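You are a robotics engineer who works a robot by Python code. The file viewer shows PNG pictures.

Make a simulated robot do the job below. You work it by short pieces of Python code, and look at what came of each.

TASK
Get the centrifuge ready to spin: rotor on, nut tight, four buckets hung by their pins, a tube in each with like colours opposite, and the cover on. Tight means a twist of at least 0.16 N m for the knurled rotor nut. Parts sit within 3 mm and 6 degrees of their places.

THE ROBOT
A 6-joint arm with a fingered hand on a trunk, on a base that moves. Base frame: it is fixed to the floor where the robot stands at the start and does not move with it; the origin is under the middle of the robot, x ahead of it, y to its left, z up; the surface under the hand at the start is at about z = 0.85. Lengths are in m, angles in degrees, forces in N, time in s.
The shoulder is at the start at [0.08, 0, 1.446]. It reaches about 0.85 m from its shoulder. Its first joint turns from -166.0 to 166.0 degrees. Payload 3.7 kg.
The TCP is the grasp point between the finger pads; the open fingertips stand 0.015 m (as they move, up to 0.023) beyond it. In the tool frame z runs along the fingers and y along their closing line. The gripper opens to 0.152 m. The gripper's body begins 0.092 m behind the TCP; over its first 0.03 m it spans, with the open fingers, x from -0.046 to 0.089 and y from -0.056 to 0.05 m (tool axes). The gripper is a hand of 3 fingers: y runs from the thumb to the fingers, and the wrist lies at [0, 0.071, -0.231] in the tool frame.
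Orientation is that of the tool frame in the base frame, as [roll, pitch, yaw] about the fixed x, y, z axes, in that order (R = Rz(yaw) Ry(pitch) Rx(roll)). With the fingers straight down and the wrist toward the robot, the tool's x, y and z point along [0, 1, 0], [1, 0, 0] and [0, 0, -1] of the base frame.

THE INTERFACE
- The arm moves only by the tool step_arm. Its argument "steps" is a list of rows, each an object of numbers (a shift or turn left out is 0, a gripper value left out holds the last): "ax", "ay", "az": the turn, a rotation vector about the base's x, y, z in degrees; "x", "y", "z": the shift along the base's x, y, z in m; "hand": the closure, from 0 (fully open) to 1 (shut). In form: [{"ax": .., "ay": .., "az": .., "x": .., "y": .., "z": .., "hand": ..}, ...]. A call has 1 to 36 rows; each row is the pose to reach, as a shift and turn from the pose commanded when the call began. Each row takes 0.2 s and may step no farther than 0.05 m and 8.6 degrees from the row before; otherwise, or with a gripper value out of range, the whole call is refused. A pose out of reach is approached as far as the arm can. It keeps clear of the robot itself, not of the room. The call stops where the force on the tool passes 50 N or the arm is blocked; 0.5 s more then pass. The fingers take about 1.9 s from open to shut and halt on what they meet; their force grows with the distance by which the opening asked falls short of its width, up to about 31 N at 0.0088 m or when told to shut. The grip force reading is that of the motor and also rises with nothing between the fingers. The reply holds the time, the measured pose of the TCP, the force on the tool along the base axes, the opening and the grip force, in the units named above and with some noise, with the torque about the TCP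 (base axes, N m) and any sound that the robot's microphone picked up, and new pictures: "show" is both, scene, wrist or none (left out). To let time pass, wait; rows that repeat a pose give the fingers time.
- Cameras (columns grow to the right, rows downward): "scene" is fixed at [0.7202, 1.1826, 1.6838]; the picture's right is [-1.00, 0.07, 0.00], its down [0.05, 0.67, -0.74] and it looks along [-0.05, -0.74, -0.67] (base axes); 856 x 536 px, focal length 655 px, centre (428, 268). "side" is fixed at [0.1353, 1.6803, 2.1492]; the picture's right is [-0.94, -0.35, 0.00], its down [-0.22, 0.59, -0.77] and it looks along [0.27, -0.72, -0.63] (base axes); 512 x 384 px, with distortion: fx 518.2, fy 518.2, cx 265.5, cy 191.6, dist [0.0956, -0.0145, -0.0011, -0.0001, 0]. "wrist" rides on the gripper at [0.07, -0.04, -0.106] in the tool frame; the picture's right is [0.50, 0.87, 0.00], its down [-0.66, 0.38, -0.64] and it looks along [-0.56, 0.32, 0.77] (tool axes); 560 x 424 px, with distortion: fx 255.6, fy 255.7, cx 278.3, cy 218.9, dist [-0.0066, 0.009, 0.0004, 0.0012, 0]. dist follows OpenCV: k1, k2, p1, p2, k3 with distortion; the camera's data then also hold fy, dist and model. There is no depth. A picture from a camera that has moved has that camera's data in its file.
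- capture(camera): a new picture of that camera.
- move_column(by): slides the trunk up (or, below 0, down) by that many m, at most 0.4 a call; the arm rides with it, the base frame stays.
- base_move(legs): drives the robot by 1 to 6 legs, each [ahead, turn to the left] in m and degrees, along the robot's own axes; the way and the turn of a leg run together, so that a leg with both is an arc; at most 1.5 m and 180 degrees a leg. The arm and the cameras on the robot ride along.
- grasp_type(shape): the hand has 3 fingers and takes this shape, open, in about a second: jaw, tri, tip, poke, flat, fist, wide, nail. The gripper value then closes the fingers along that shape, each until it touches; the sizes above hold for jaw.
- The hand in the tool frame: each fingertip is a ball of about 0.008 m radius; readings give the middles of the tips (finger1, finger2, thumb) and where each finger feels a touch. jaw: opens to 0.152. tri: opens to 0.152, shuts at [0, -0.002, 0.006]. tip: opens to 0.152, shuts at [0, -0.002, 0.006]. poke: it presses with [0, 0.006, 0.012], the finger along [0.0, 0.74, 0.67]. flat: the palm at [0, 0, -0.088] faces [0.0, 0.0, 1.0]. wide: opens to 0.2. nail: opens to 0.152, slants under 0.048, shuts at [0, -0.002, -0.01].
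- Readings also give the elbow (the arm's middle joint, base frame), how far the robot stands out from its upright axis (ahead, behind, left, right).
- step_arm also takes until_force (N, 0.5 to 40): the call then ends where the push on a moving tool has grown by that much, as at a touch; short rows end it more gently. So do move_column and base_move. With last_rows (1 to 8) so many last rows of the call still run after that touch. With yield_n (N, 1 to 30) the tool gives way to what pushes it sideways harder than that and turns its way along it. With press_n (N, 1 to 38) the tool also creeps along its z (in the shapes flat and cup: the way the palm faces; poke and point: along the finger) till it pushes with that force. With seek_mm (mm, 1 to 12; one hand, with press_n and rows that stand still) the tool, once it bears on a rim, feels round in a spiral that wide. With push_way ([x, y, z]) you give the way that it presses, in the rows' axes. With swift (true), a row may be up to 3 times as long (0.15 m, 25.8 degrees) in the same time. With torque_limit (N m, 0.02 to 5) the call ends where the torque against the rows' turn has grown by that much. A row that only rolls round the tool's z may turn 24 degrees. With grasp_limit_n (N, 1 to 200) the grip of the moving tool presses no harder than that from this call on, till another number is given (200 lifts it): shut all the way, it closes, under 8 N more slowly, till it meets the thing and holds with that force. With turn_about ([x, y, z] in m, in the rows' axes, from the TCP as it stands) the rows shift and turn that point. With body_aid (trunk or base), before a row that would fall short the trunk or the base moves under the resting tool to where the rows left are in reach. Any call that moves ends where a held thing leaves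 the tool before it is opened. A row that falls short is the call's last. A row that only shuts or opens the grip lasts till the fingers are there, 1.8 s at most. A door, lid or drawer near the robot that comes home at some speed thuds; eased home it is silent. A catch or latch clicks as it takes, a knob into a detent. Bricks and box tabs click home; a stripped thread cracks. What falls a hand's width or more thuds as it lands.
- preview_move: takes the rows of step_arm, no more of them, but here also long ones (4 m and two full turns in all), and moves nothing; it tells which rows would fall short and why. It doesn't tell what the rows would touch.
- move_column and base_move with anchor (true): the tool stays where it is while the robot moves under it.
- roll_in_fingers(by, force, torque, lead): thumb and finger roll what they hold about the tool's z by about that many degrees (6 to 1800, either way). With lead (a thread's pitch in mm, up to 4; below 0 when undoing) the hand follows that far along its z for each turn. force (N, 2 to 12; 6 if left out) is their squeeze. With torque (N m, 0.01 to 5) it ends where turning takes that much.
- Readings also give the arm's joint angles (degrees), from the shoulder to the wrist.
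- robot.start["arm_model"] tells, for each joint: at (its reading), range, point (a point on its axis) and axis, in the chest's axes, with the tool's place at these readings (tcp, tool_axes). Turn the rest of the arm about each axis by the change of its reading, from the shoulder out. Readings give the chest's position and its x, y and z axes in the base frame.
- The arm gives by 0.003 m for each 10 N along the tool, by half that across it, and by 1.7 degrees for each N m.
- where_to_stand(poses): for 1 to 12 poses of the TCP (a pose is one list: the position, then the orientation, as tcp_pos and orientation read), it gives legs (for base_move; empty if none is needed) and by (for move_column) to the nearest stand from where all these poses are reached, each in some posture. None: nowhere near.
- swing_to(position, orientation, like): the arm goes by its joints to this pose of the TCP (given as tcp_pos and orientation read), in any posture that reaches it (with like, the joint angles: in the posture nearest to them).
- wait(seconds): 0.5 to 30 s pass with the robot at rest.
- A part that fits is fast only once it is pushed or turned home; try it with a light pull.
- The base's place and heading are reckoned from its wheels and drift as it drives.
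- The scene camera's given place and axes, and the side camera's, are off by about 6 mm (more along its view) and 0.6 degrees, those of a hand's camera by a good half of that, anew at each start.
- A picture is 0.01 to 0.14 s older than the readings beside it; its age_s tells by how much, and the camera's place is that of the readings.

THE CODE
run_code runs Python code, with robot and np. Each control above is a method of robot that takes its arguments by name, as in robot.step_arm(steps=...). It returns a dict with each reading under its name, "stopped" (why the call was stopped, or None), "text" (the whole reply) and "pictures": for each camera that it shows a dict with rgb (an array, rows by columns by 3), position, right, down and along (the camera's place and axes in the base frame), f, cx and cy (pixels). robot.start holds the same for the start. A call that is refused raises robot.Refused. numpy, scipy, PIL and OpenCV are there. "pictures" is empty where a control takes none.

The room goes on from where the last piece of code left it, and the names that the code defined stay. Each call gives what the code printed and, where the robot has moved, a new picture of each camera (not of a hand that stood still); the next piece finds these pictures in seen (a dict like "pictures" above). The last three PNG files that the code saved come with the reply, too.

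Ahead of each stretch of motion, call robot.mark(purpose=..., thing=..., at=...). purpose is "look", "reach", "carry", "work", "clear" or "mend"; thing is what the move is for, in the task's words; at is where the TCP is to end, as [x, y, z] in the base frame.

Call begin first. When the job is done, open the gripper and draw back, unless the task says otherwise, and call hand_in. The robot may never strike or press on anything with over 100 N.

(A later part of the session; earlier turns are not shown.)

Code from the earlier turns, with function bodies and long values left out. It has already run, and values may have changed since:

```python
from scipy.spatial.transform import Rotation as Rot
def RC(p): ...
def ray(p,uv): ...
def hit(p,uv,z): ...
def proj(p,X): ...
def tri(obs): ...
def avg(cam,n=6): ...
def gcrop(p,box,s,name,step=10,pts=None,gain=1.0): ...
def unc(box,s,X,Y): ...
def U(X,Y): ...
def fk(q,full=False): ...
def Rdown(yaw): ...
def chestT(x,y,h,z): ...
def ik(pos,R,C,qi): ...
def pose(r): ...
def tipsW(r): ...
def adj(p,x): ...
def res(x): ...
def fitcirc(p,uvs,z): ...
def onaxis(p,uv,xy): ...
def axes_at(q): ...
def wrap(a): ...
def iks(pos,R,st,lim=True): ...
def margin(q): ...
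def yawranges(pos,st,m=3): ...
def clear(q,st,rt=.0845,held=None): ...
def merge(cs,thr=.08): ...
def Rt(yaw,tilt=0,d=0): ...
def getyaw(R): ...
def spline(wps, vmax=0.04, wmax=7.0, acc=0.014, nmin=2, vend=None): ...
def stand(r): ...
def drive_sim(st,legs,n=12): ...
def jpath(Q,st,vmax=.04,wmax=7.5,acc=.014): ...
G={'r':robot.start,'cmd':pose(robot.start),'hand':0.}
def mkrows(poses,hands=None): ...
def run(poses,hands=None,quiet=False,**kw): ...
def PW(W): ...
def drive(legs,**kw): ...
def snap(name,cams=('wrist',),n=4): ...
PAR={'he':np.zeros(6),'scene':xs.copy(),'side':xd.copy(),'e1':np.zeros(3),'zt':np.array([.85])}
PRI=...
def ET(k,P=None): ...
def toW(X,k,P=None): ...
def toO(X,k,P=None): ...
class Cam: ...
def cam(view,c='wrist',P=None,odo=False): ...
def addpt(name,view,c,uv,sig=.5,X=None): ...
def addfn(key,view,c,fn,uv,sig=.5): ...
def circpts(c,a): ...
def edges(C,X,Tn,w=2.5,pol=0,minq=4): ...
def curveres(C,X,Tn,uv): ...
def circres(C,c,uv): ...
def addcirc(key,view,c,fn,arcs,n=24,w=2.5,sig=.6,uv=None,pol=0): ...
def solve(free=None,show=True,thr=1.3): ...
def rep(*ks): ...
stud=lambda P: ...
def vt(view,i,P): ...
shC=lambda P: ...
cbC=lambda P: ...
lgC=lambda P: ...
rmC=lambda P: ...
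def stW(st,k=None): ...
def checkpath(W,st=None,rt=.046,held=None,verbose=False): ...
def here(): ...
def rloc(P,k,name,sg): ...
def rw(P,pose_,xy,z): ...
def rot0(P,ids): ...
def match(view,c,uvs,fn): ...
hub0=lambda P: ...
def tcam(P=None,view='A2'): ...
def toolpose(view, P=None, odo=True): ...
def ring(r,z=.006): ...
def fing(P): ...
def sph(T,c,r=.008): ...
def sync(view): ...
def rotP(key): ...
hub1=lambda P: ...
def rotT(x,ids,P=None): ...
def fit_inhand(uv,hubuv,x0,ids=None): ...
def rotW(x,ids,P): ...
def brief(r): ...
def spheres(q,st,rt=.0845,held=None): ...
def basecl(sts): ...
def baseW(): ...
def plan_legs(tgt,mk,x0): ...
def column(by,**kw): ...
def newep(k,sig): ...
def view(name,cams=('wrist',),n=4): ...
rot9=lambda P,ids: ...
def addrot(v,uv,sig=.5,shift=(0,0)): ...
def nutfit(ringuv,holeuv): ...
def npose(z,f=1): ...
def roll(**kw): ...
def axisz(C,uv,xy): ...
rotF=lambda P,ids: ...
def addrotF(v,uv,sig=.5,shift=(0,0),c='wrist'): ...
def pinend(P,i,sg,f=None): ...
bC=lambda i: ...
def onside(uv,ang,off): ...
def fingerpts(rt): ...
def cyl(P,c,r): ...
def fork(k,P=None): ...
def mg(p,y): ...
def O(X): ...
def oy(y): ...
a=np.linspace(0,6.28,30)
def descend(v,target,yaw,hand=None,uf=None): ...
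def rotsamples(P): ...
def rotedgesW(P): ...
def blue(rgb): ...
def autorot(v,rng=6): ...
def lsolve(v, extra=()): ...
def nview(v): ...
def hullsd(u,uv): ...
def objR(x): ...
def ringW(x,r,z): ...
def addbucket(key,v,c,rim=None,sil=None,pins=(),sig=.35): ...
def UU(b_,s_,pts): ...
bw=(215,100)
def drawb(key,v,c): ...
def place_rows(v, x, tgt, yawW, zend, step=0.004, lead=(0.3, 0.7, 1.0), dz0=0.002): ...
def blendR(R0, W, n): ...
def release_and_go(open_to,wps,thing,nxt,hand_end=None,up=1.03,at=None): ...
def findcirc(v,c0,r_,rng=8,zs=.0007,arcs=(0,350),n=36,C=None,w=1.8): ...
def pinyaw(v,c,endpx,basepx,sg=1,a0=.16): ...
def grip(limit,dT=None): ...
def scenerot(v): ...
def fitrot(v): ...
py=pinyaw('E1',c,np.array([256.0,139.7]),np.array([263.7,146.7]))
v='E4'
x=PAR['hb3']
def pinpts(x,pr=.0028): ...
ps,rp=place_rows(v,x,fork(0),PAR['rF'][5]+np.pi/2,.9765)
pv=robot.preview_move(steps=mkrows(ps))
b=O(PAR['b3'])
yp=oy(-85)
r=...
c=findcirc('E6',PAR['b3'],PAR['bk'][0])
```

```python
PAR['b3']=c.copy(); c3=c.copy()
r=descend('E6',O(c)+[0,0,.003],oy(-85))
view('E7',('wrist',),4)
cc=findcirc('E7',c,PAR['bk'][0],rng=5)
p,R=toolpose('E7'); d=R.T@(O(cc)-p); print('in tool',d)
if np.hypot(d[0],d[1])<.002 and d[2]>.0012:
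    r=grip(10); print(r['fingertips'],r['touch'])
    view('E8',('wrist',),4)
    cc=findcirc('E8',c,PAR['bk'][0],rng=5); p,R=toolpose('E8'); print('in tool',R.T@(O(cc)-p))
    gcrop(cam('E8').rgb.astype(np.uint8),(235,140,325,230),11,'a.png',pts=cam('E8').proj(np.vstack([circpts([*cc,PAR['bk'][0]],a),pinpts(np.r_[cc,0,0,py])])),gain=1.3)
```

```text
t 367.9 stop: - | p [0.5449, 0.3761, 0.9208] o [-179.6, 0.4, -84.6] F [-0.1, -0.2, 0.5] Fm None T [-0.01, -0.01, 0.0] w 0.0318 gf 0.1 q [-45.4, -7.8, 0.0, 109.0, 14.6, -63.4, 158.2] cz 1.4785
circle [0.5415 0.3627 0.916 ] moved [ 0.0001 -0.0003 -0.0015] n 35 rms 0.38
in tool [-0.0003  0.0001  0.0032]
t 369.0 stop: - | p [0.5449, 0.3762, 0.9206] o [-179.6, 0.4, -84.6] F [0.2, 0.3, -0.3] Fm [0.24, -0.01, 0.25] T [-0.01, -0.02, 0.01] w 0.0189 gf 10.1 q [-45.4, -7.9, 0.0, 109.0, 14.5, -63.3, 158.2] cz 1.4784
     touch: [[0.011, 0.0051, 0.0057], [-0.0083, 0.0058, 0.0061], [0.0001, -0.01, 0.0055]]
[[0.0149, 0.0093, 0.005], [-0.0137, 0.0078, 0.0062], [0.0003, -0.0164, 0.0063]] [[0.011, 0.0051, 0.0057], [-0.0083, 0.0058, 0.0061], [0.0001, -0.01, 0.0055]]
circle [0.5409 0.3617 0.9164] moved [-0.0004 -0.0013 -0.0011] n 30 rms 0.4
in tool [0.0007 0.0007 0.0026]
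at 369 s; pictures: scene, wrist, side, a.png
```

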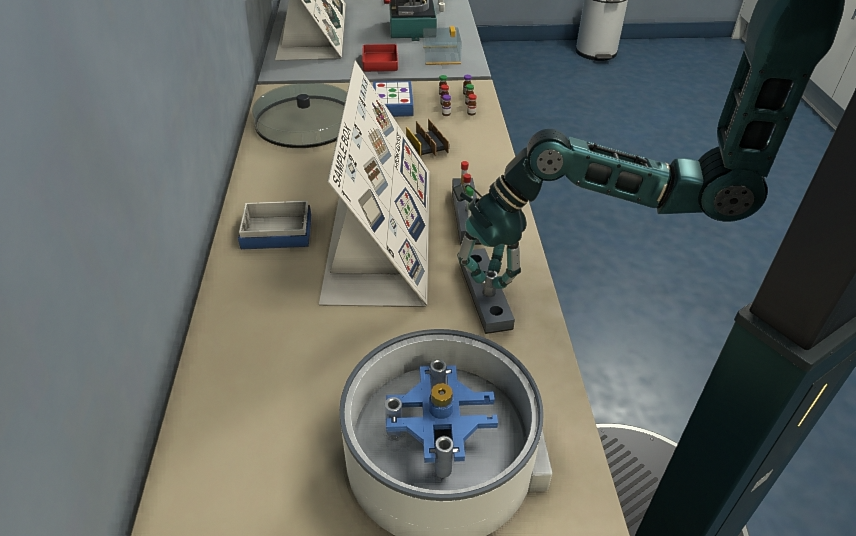

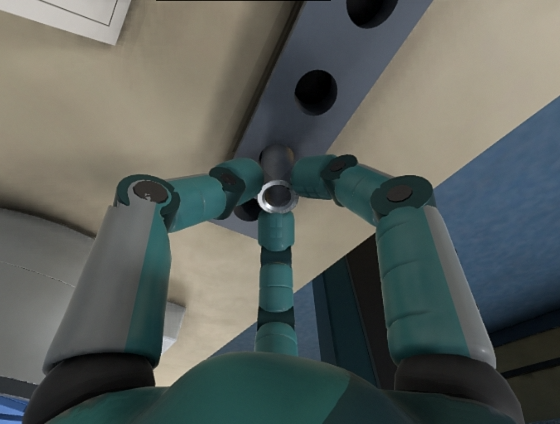

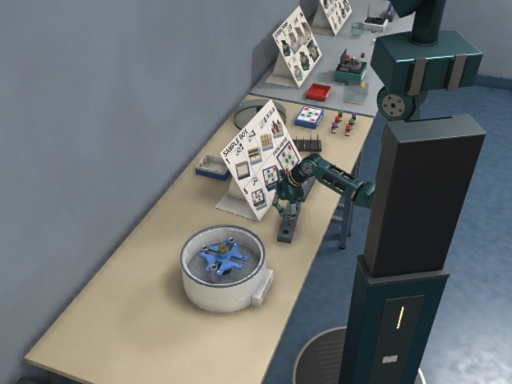

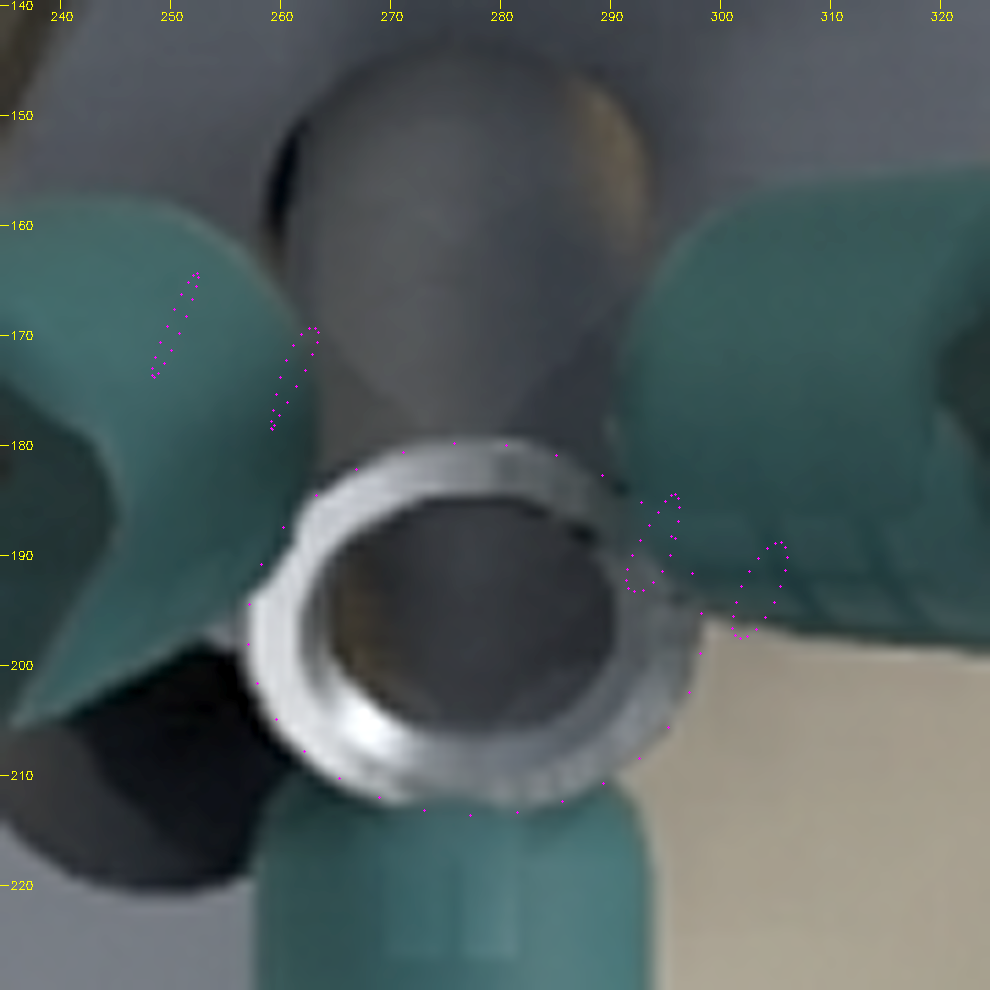

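```python
h=here(); f=O(fork(2)); yt=h[3]+(np.degrees(PAR['rF'][5])+90-np.degrees(py)); print(f,yt)
W=spline([h,(h[0],h[1],h[2]+.04,h[3]),(h[0]+.004,h[1]+.025,1.005,h[3]+12),(0.562,0.49,1.052,-45),(0.58,0.58,1.06,-22),(f[0]-.002,f[1]-.025,1.055,yt-4),(f[0],f[1],1.043,yt)],vmax=.04,acc=.008,vend=.007)
qs=checkpath(W,rt=.02,held=(.011,.02,.04,.055))
robot.mark(purpose='carry',thing='bucket',at=[float(f[0]),float(f[1]),.982])
r=run(PW(W)); print(r['fingertips'],r['touch'])
v='E9'; view(v,('wrist','scene'),6); fitrot(v)
gcrop(cam(v).rgb.astype(np.uint8),(215,100,345,230),8,'a.png')
u=cam(v,'scene').proj(np.r_[fork(2)[:2],1.01])[0]; bs=(int(u[0])-45,int(u[1])-45); print(bs)
gcrop(cam(v,'scene').rgb.astype(np.uint8),(bs[0],bs[1],bs[0]+90,bs[1]+90),10,'b.png')
```

```text
[0.5952 0.6849 0.9662] -3.9424062361567707
18 rows; qmin [ -87.   -8.    0.   98.   13. -101.  132.] qmax [-45.  22.   0. 127.  34. -64. 161.] maxstep 6.0
{'table': (0.019, 'held'), 'bowl': (0.028, 'held'), 'stud': (0.044, 'held'), 'rack': (-0.002, 'held')}
t 373.0 stop: - | p [0.5953, 0.6859, 1.0429] o [179.9, 0.5, -3.6] F [0.0, -0.3, -0.4] Fm None T [0.0, 0.04, 0.01] w 0.0188 gf 9.6 q [-86.9, 22.5, 0.0, 97.1, 33.9, -95.6, 131.6] cz 1.4785
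     touch: [[0.0105, 0.0052, 0.0049], [-0.008, 0.0059, 0.0066], [-0.0014, -0.01, 0.0051]]
[[0.0149, 0.0093, 0.005], [-0.0137, 0.0078, 0.0062], [-0.0001, -0.0166, 0.0053]] [[0.0105, 0.0052, 0.0049], [-0.008, 0.0059, 0.0066], [-0.0014, -0.01, 0.0051]]
rotor edges 122 shift [0. 1.] rms px 0.5 n [ 0.0007  0.     -0.0003 -0.0005  0.0014  0.0002]
rotor [0.6565 0.6705 0.9662] yaw -1.71698792486693 n [ 0.0007  0.     -0.0002 -0.0005  0.0005  0.0015] scene edges 98
(445, 341)
at 373 s; pictures: scene, wrist, side, a.png, b.png
```

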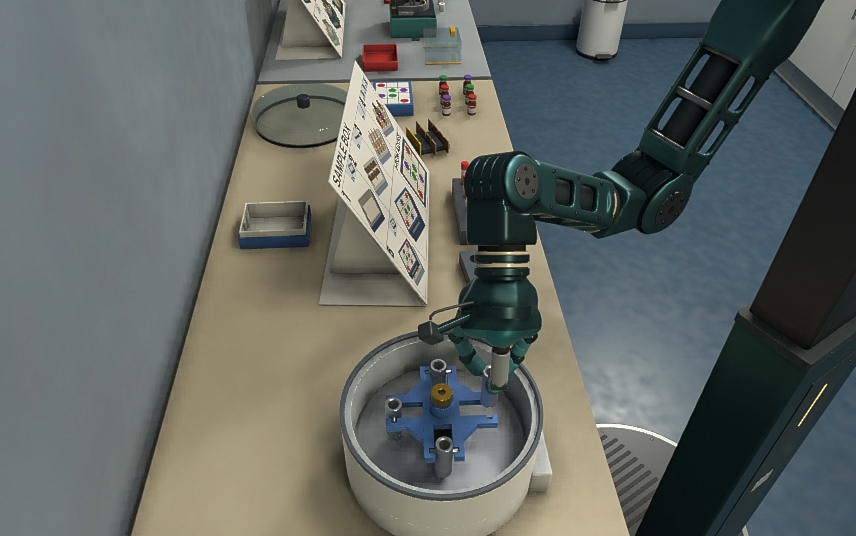

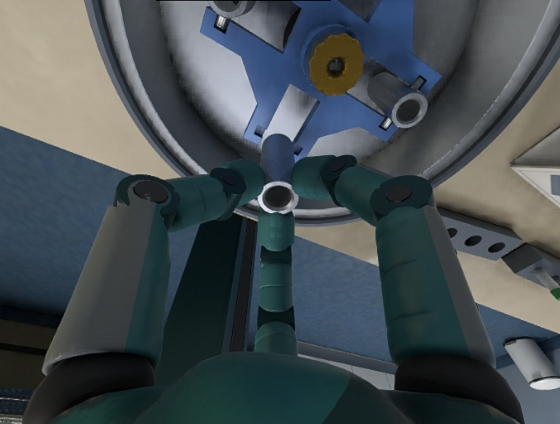

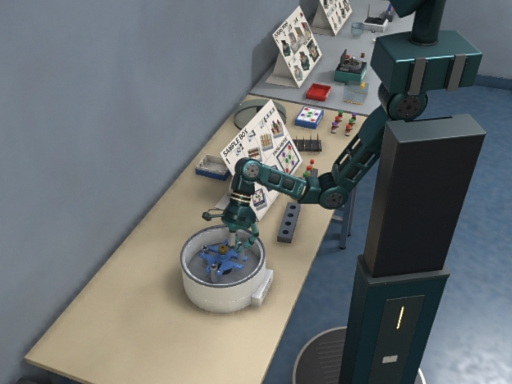

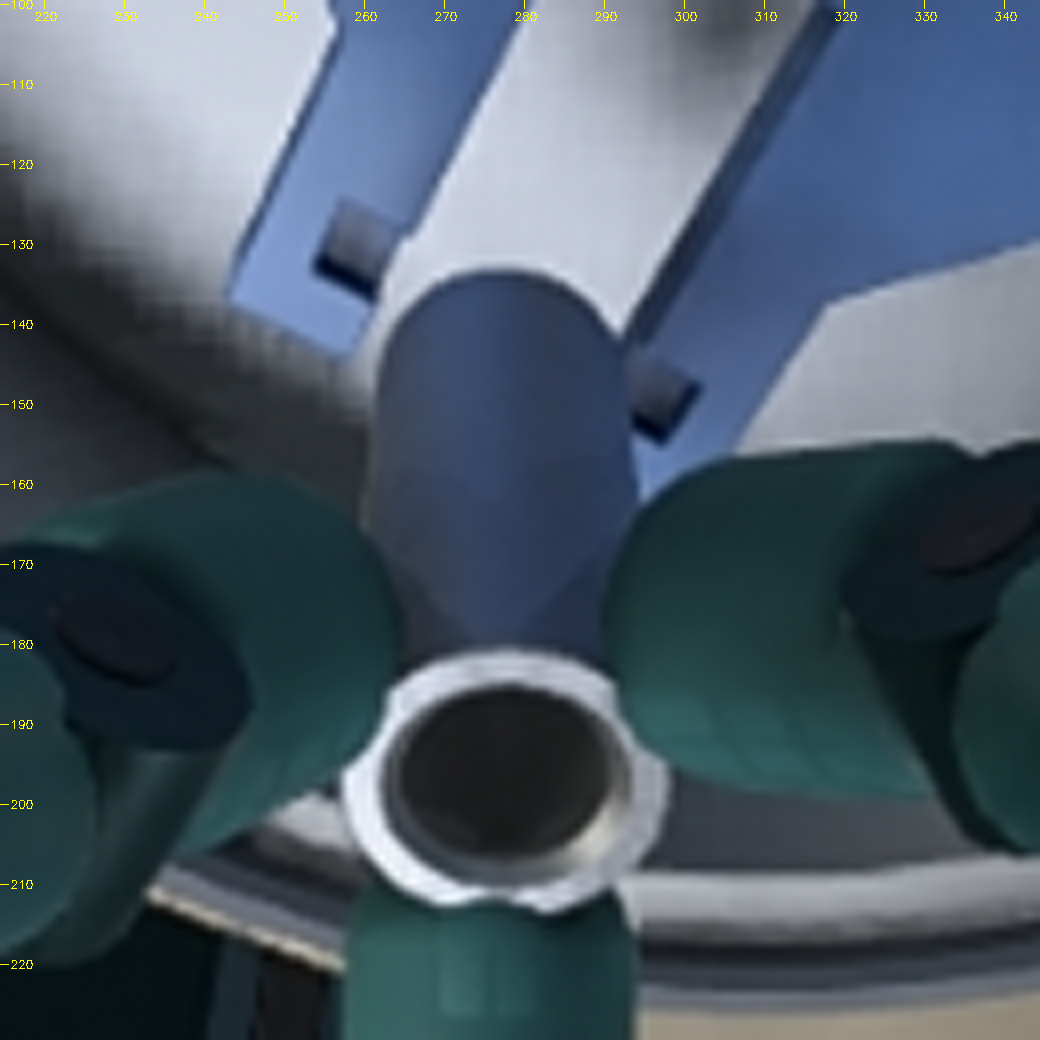

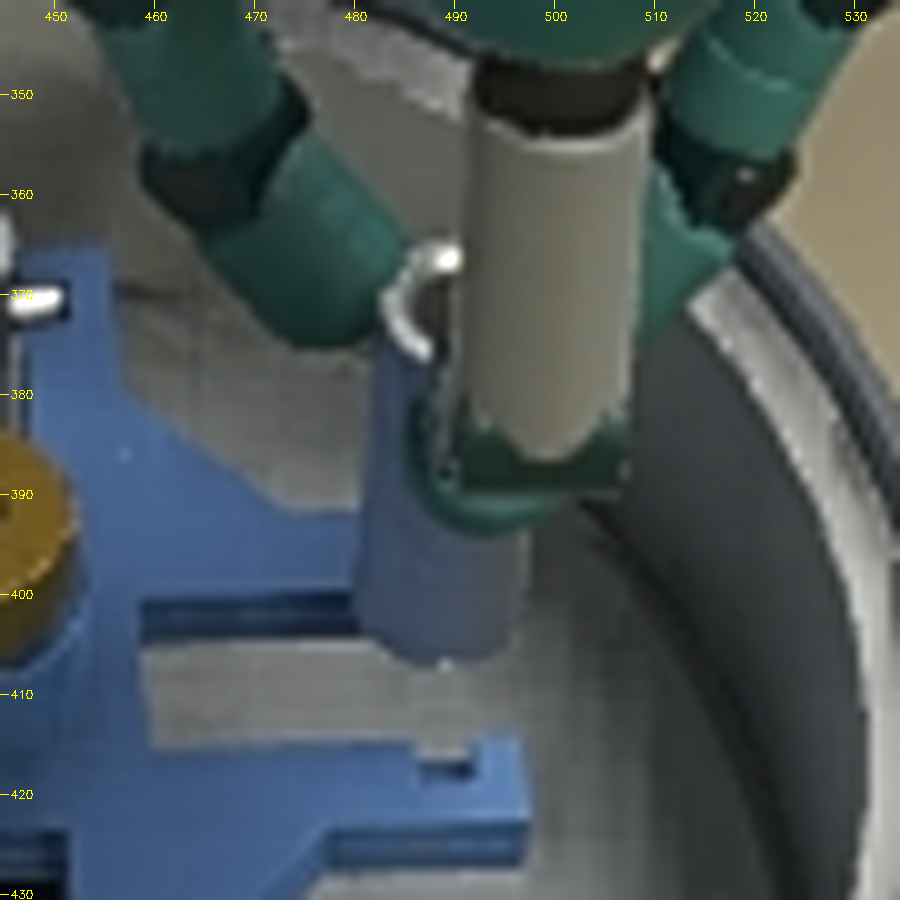

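```python
p,R=toolpose(v,odo=False); p3,R3=toolpose('E8',odo=False); ypin=py+np.radians(getyaw(R)-getyaw(R3)); print(np.degrees(ypin))
PAR['hb4']=np.r_[p+R@[0,.001,.0027],0,0,ypin]; PRI['hb4']=(PAR['hb4'].copy(),np.array([.003,.003,.002,.1,.1,.03]))
addbucket('hb4',v,'wrist',rim=UU(bw,8,[(505,649),(440,657),(570,657),(392,685),(612,684),(342,785),(668,785),(360,850),(652,850),(400,890),(440,907),(560,910),(605,892)]),sil=UU(bw,8,[(500,268),(440,282),(560,282),(398,320),(606,320),(380,380),(628,380),(370,470),(637,470)]))
addbucket('hb4',v,'scene',rim=UU(bs,10,[(445,240),(382,305),(402,260),(400,345)]),sil=UU(bs,10,[(372,400),(362,500),(354,580),(529,560),(522,610),(440,667),(385,648),(495,655)]),sig=.45)
s=lsolve(v,['hb4','bL','rF']); x=PAR['hb4']; print(x[:3],np.degrees(x[3:]),G['sd']['hb4'],PAR['bL'],fork(2),np.degrees(PAR['rF'][5]),'res',np.abs(s.fun).max())
p,R=toolpose(v,odo=False); print('in tool',R.T@(x[:3]-p))
if np.hypot(*(x[:2]-fork(2)[:2]))<.004 and np.abs(np.degrees(x[3:5])).max()<3:
    ps,rp=place_rows(v,x,fork(2),PAR['rF'][5]+np.pi/2,.9765)
    r=run(ps,until_force=2); print(r['fingertips'],r['touch'])
    view('E10',('wrist','scene'),5)
    gcrop(cam('E10').rgb.astype(np.uint8),(205,120,345,260),7,'a.png',gain=1.3)
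    gcrop(cam('E10','scene').rgb.astype(np.uint8),(445,365,535,455),10,'b.png')
```

```text
88.47187466558938
[0.5952 0.673  1.0412] [ 0.1228  0.2809 88.6241] [0.0002 0.0003 0.0004 0.0036 0.0041 0.0298] [0.0605] [0.5945 0.6723 0.9662] -1.7271396935526948 res 2.8488279812421413
in tool [0.0004 0.0008 0.0024]
t 377.1 stop: stopped in row 18: the force on the tool changed by as much as was ask | p [0.5945, 0.6855, 0.9855] o [180.0, -0.1, -4.3] F [-2.5, -0.2, -0.9] Fm None T [-0.04, -0.01, -0.06] w 0.0193 gf 10.2 q [-87.0, 19.2, 0.0, 89.3, 33.3, -85.6, 125.6] cz 1.4784
     touch: [[0.0107, 0.0053, 0.005], [-0.0075, 0.0065, 0.0047], [-0.0002, -0.0106, 0.0042]]
[[0.0149, 0.0089, 0.006], [-0.0135, 0.0079, 0.0053], [-0.0001, -0.0166, 0.0053]] [[0.0107, 0.0053, 0.005], [-0.0075, 0.0065, 0.0047], [-0.0002, -0.0106, 0.0042]]
at 377 s; pictures: scene, wrist, side, a.png, b.png
```

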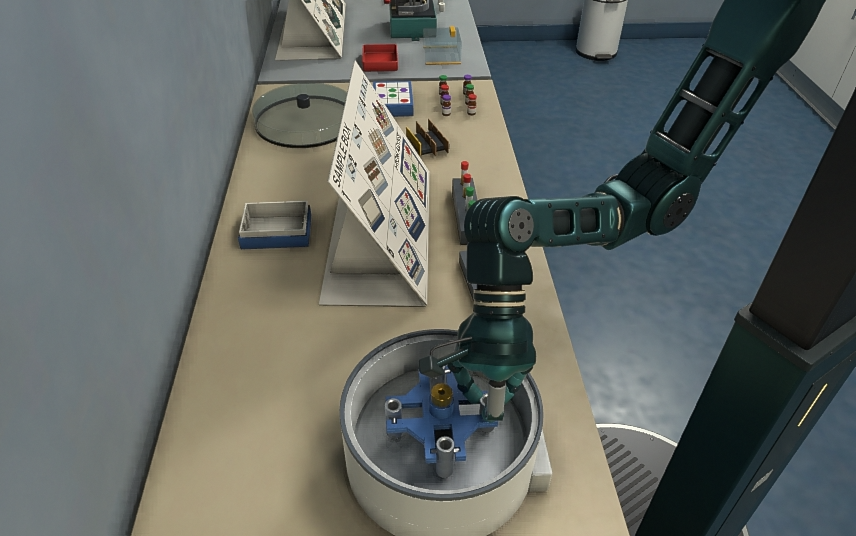

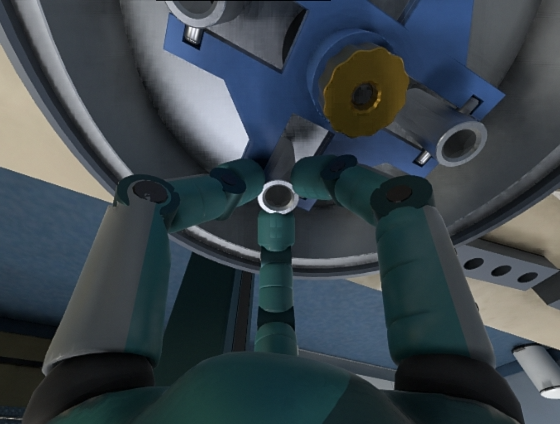

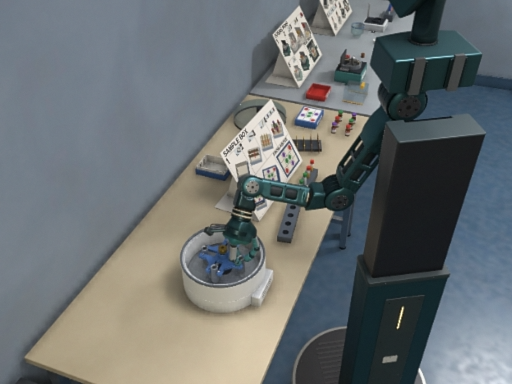

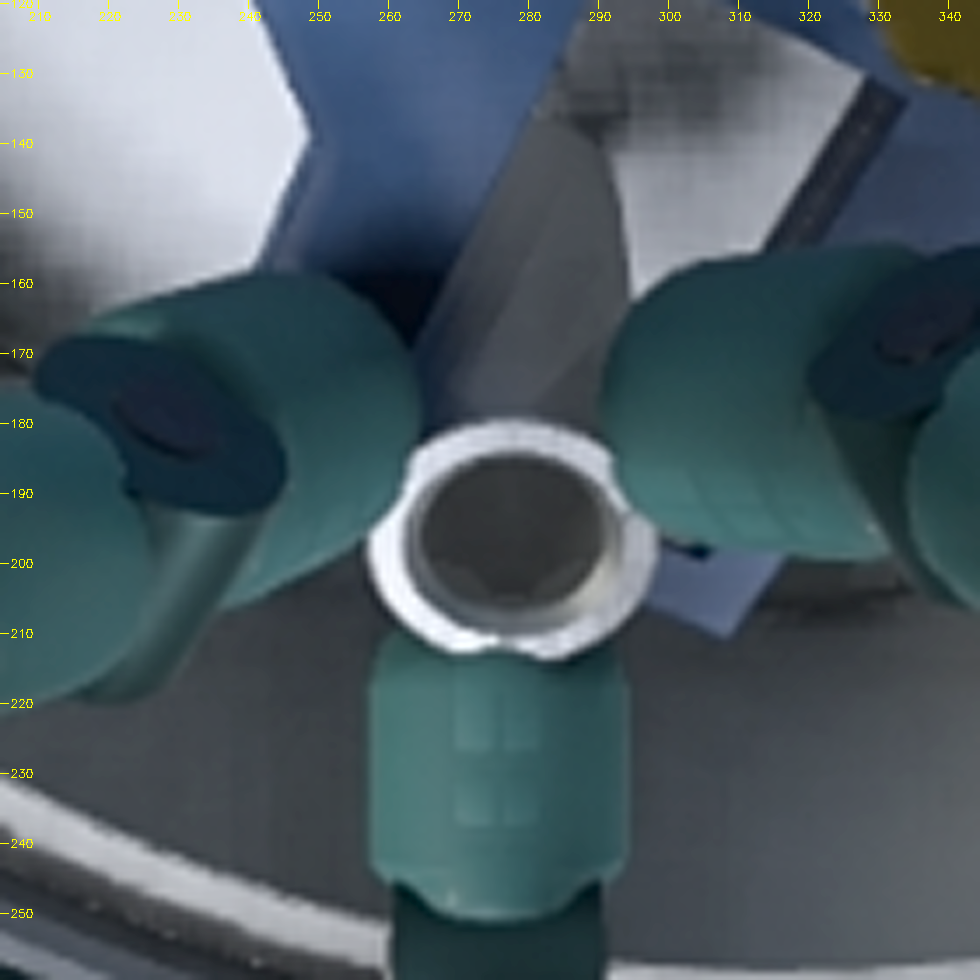

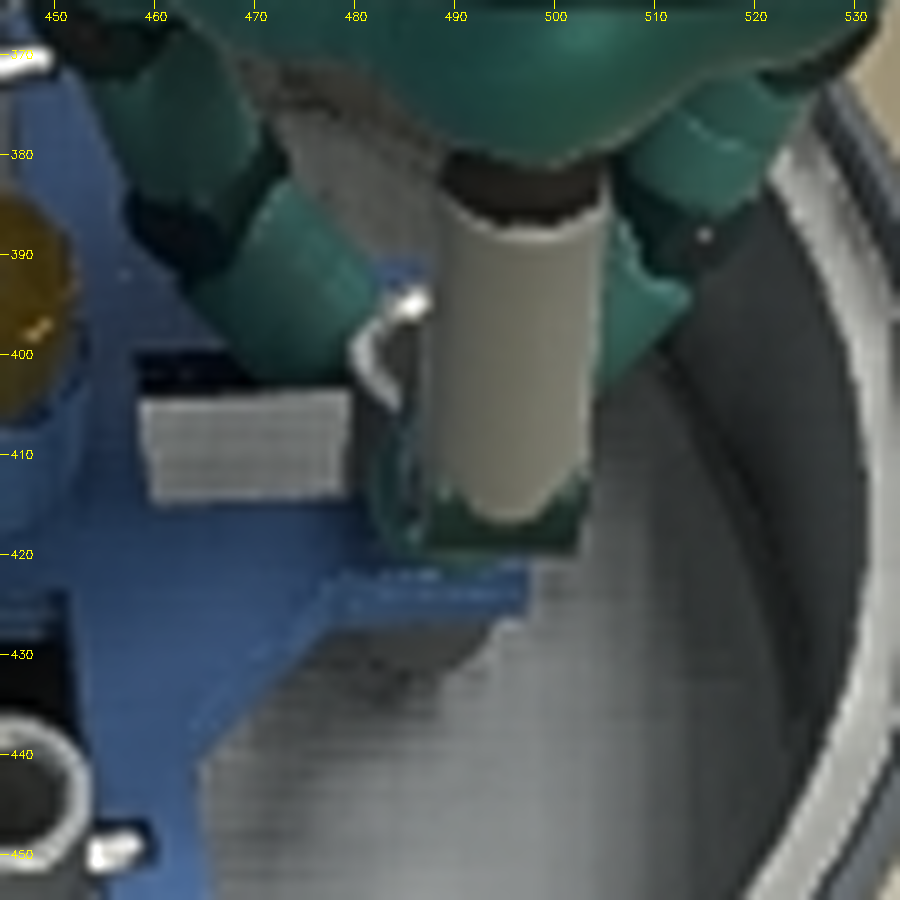

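```python
v='E10'; fitrot(v)
p,R=toolpose(v,odo=False); p9,R9=toolpose('E9',odo=False); x9=PAR['hb4']
xx=np.r_[p+R@R9.T@(x9[:3]-p9),0,0,x9[5]+np.radians(getyaw(R)-getyaw(R9))]
print('carried',xx[:3],np.degrees(xx[5]))
PAR['hb5']=xx.copy(); PRI['hb5']=(xx.copy(),np.array([.002,.002,.0015,.1,.1,.03]))
o=(205,120); b2_=(445,365)
addbucket('hb5',v,'wrist',rim=UU(o,7,[(512,419),(455,427),(570,427),(414,452),(606,452),(368,540),(657,540),(385,600),(640,600),(420,633),(455,649),(560,655),(600,637)]),sil=UU(o,7,[(570,127),(603,165),(620,210),(630,280)]))
addbucket('hb5',v,'scene',rim=UU(b2_,10,[(412,286),(351,350),(370,308),(372,390)]),sil=UU(b2_,10,[(351,430),(346,485),(410,705),(465,675)]),sig=.5)
s=lsolve(v,['hb5','bL','rF']); x=PAR['hb5']; print(x[:3],np.degrees(x[3:]),G['sd']['hb5'],fork(2),np.degrees(PAR['rF'][5]),'res',np.abs(s.fun).max())
print('pin centre',objR(x)@[0,0,-PAR['bk'][1]]+x[:3], PAR['rd'])
print(robot.wait(seconds=.6)['contact_force'])
```

```text
rotor edges 69 shift [ 3. -1.] rms px 0.7 n [-0.001   0.0008 -0.0002 -0.0005  0.0029 -0.0071]
rotor [0.6566 0.6707 0.9661] yaw -1.0768517696115856 n [-0.001   0.0007 -0.0001 -0.0007 -0.001   0.002 ] scene edges 76
carried [0.5942 0.6727 0.9833] 88.2073771633928
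[0.5946 0.673  0.9831] [-0.7667  1.7242 88.3178] [0.0003 0.0003 0.0005 0.0059 0.0052 0.0299] [0.5947 0.6721 0.9661] -1.1170439463760364 res 4.656242181664766
pin centre [0.5942 0.6728 0.9674] [0.0719 0.0119 0.025  0.0241 0.0585 0.0655 0.019  0.0098 0.0204 0.0156]
[-1.0, -0.5, -0.6]
at 378 s; pictures: scene, wrist, side
```

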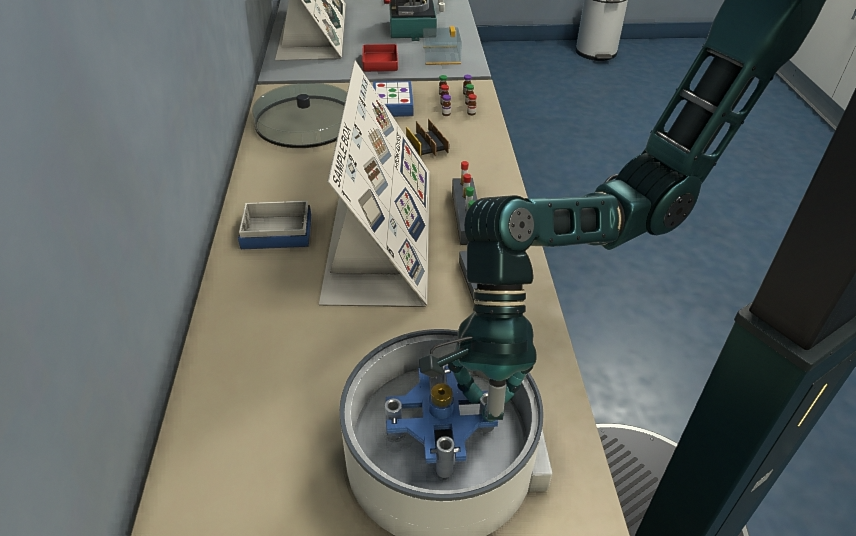

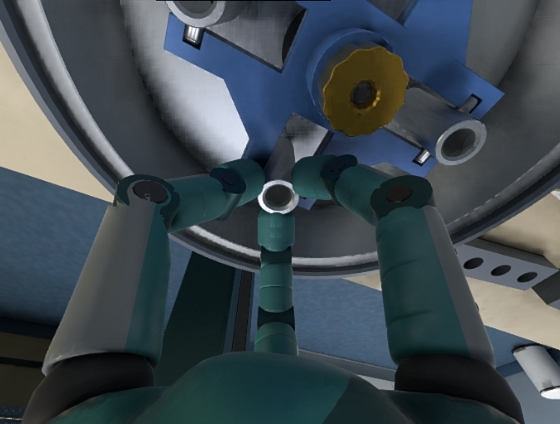

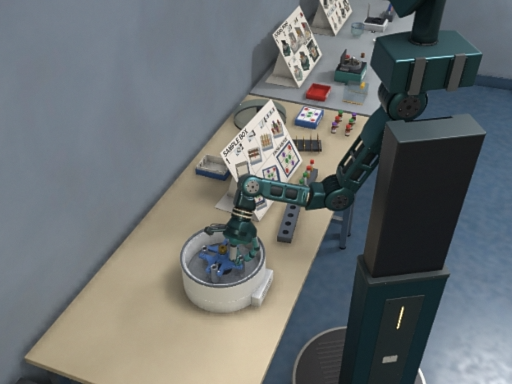

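```python
p,R=G['cmd']; R2=Rot.from_euler('z',-2,degrees=True).as_matrix()@R
ps=[(p+[-.0006,-.0004,-dz],R2) for dz in (.0003,.0018,.0033,.0048,.006)]
r=run(ps,until_force=2.5); print(r['fingertips'],r['touch'])
view('E11',('wrist','scene'),5)
gcrop(cam('E11').rgb.astype(np.uint8),(205,120,345,260),7,'a.png',gain=1.3)
gcrop(cam('E11','scene').rgb.astype(np.uint8),(445,365,535,455),10,'b.png')
```

```text
t 379.4 stop: stopped in row 5: the force on the tool changed by as much as was aske | p [0.5953, 0.6842, 0.9826] o [-180.0, -0.1, -6.0] F [0.7, -0.9, 1.1] Fm None T [0.02, -0.03, 0.02] w 0.0198 gf 9.6 q [-87.2, 18.7, 0.0, 89.1, 32.6, -84.1, 126.9] cz 1.4785
     touch: [[0.0102, 0.0055, 0.0055], [-0.0086, 0.0049, 0.0053], [-0.0002, -0.0101, 0.0048]]
[[0.0154, 0.0091, 0.0043], [-0.0135, 0.0079, 0.0053], [-0.0001, -0.0166, 0.0053]] [[0.0102, 0.0055, 0.0055], [-0.0086, 0.0049, 0.0053], [-0.0002, -0.0101, 0.0048]]
at 379 s; pictures: scene, wrist, side, a.png, b.png
```

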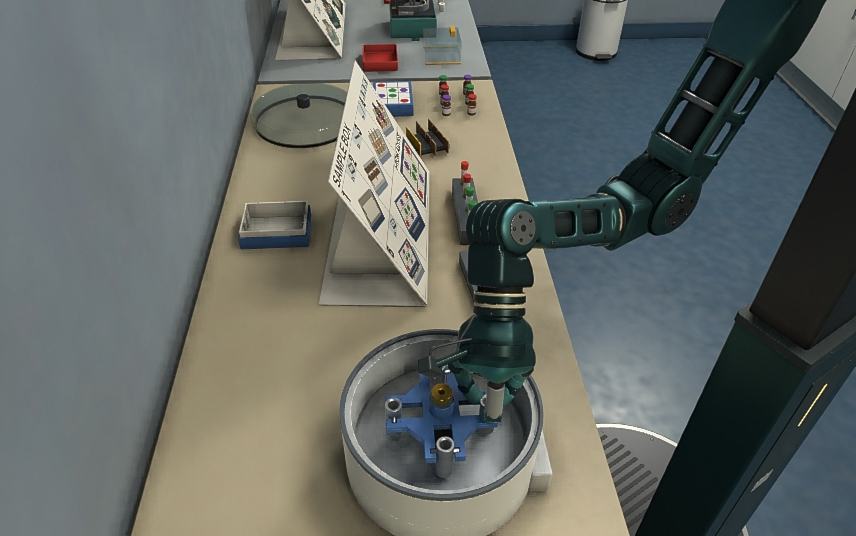

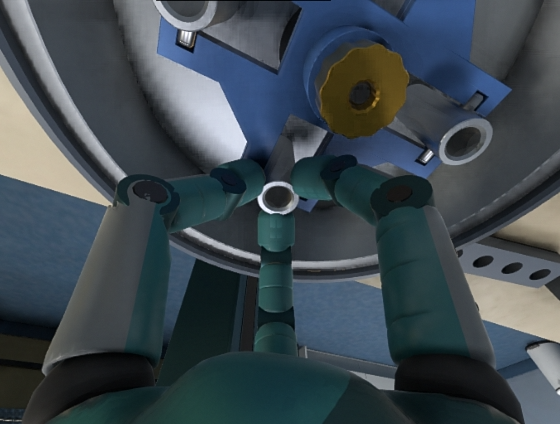

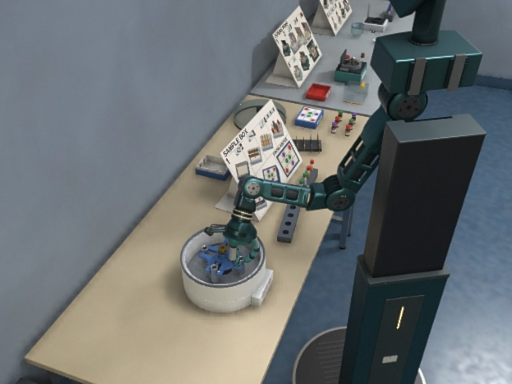

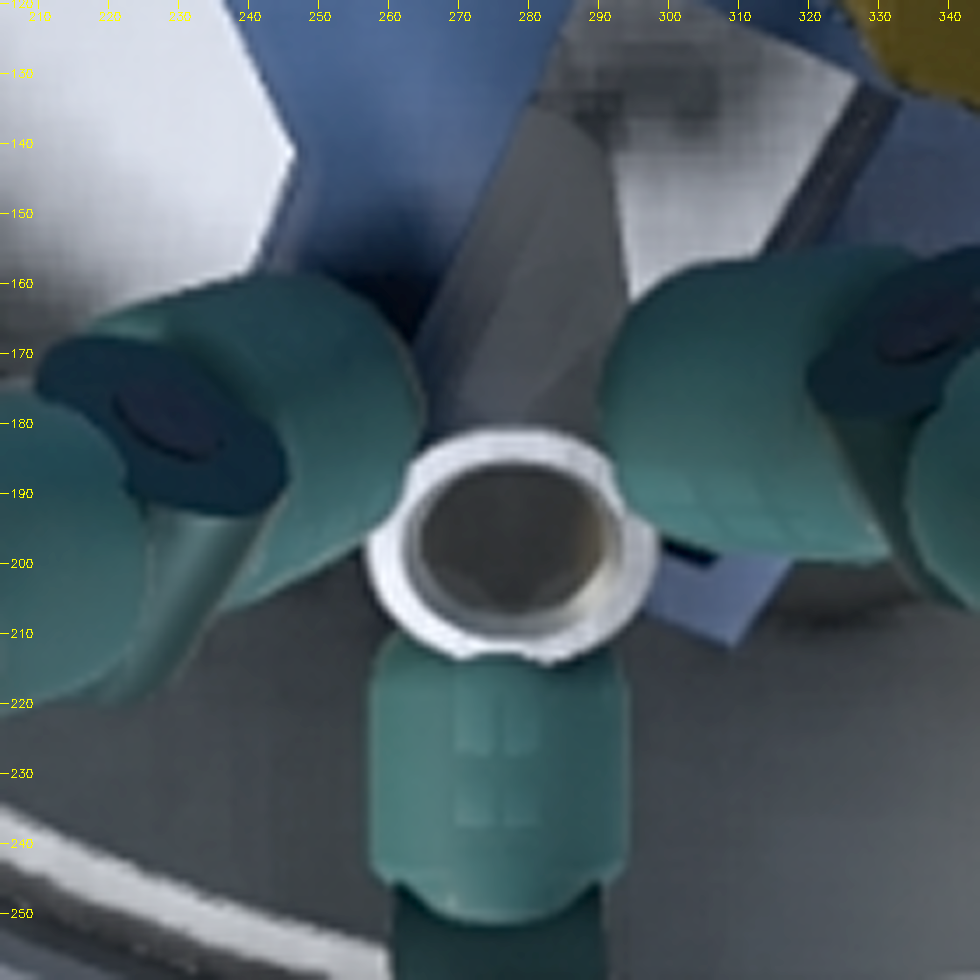

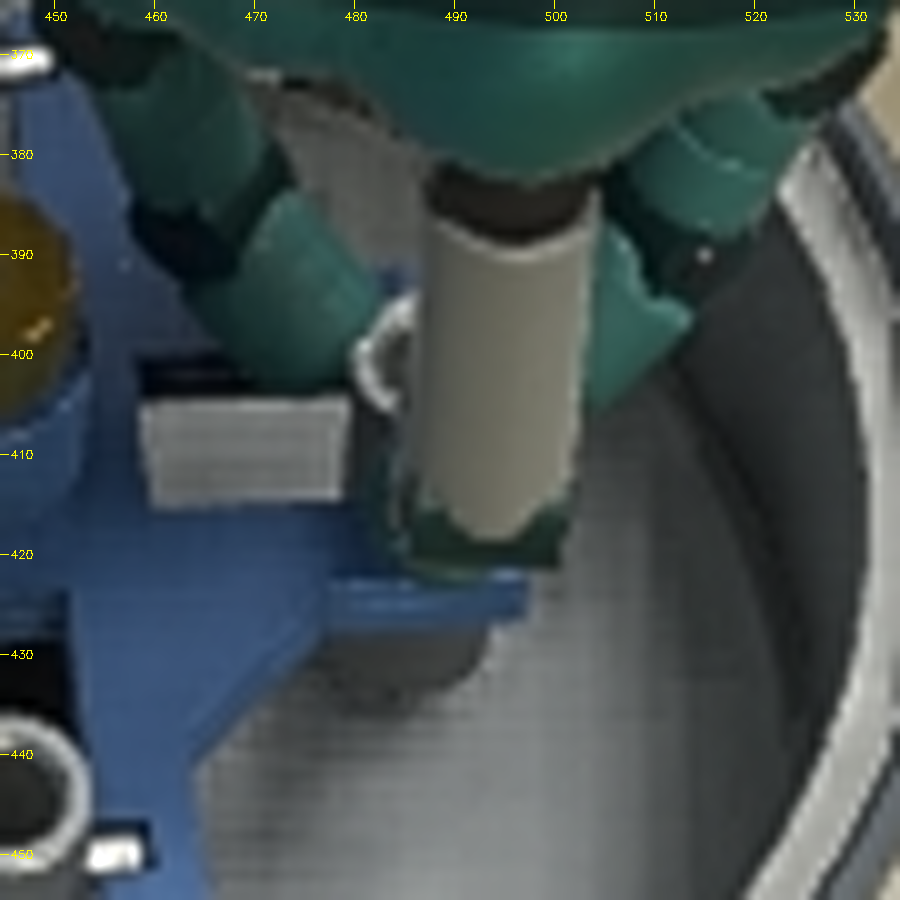

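```python
b=O(PAR['t4']); yp=oy(-92); print(b,yp,iks(b,Rdown(yp),stand(G['r'])))
r=release_and_go(.795,[(0.588,0.655,1.035,-14),(0.565,0.50,1.035,-42),(b[0]-.002,b[1]+.05,1.0,yp+8),(b[0],b[1],b[2]+.033,yp)],'bucket','tube',.795,at=b)
v='F1'; view(v,('wrist','scene'),6)
gcrop(cam(v).rgb.astype(np.uint8),(200,20,400,220),5,'a.png',gain=1.2)
gcrop(cam(v,'scene').rgb.astype(np.uint8),(370,340,520,490),6,'b.png')
```

```text
[0.556  0.1943 0.9362] -91.55620810055517 [array([-17.1863,   8.1423,   0.    ,  94.0744,  26.3422, -71.7917, 137.5995])]
19 rows; qmin [-87.   1.   0.  90.  26. -95. 128.] qmax [-17.  19.   0. 124.  33. -78. 145.] maxstep 7.0
{'bowl': (0.022, 'tip'), 'stud': (0.024, 'tip'), 'tubes': (0.019, 'tip')}
t 385.2 stop: - | p [0.5557, 0.1946, 0.9676] o [179.8, 0.2, -91.5] F [0.1, -0.6, -0.2] Fm None T [-0.01, -0.01, -0.01] w 0.0305 gf 0.0 q [-17.3, 9.0, 0.0, 100.2, 25.7, -78.3, 140.7] cz 1.4785
at 385 s; pictures: scene, wrist, side, a.png, b.png
```

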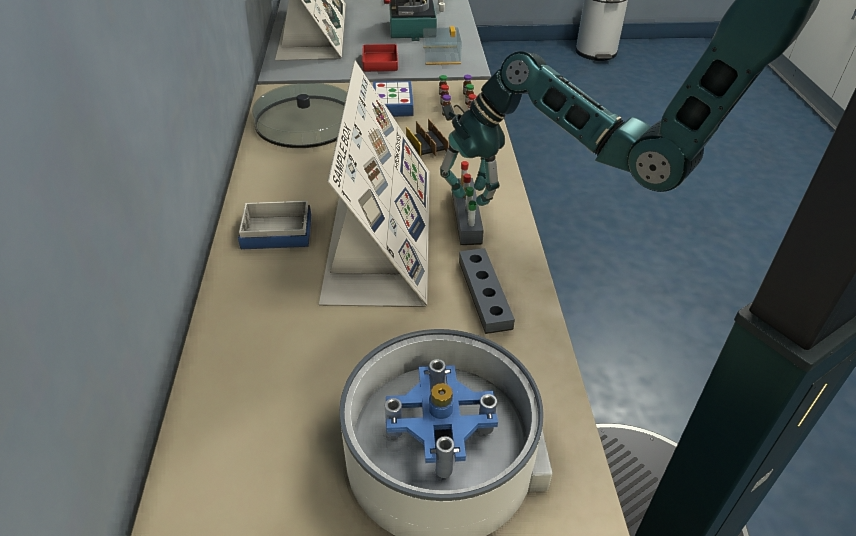

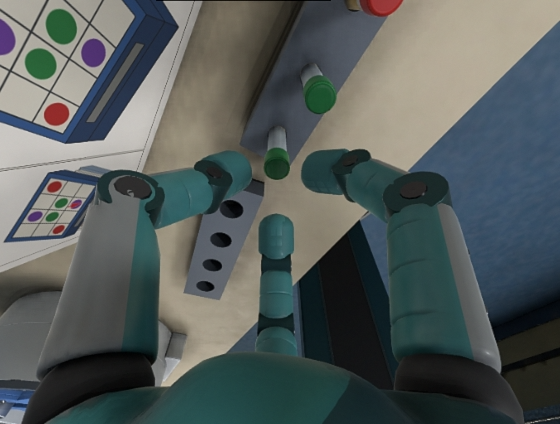

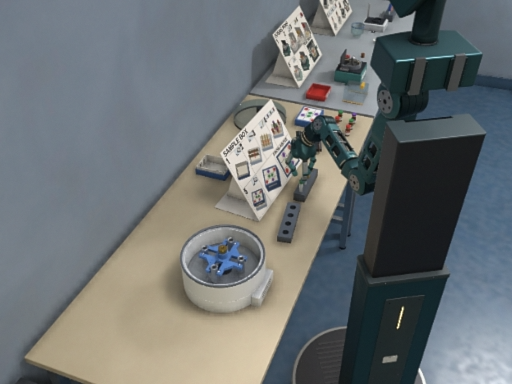

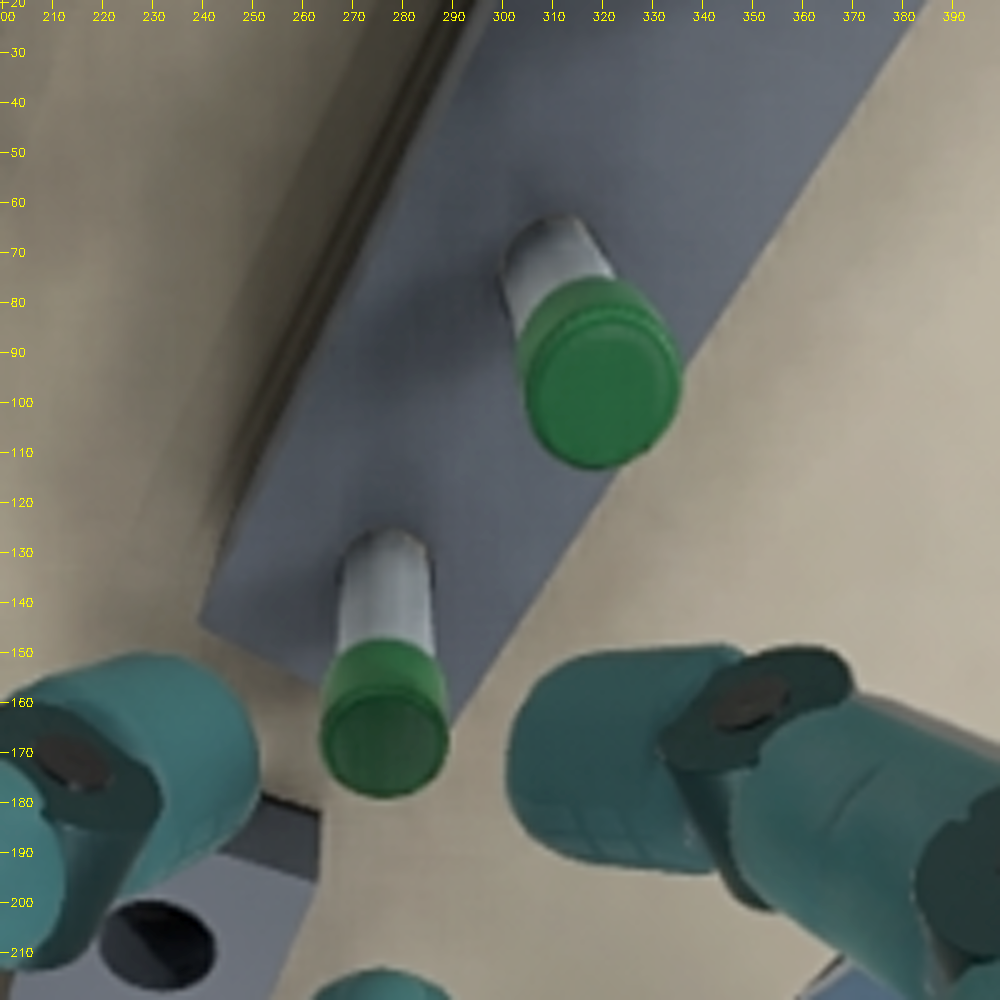

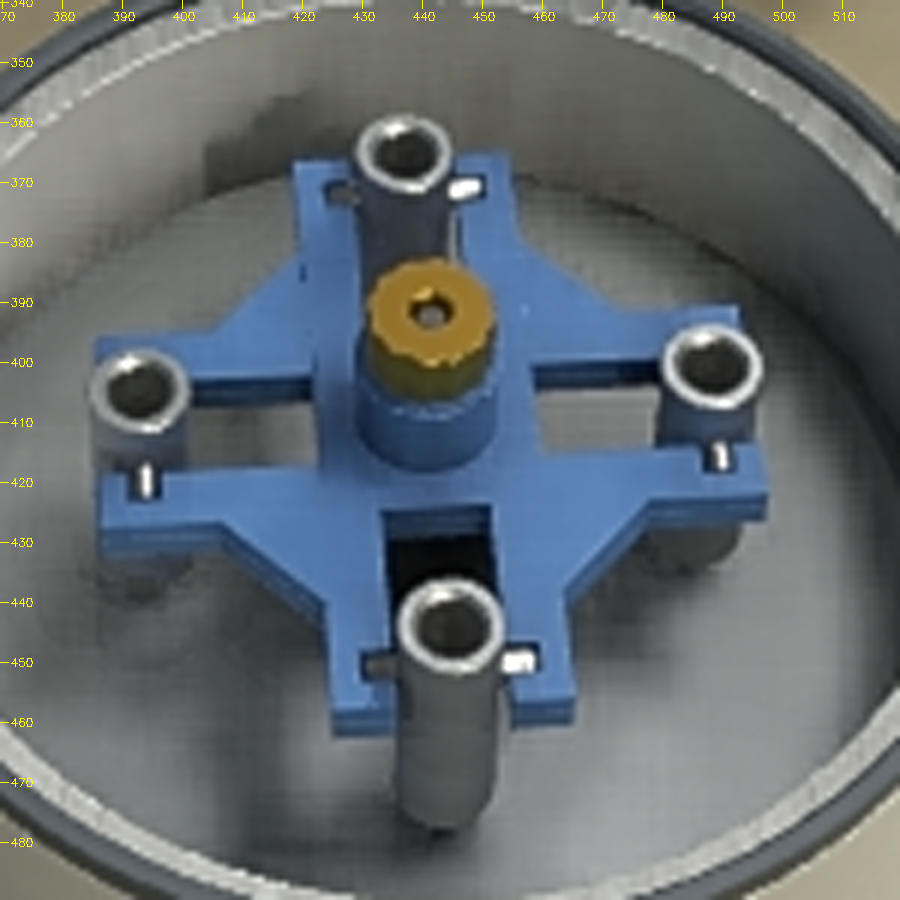

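```python
gcrop(cam(v,'scene').rgb.astype(np.uint8),(435,150,505,250),9,'a.png',gain=1.2)
```

```text
at 385 s; pictures: a.png
```

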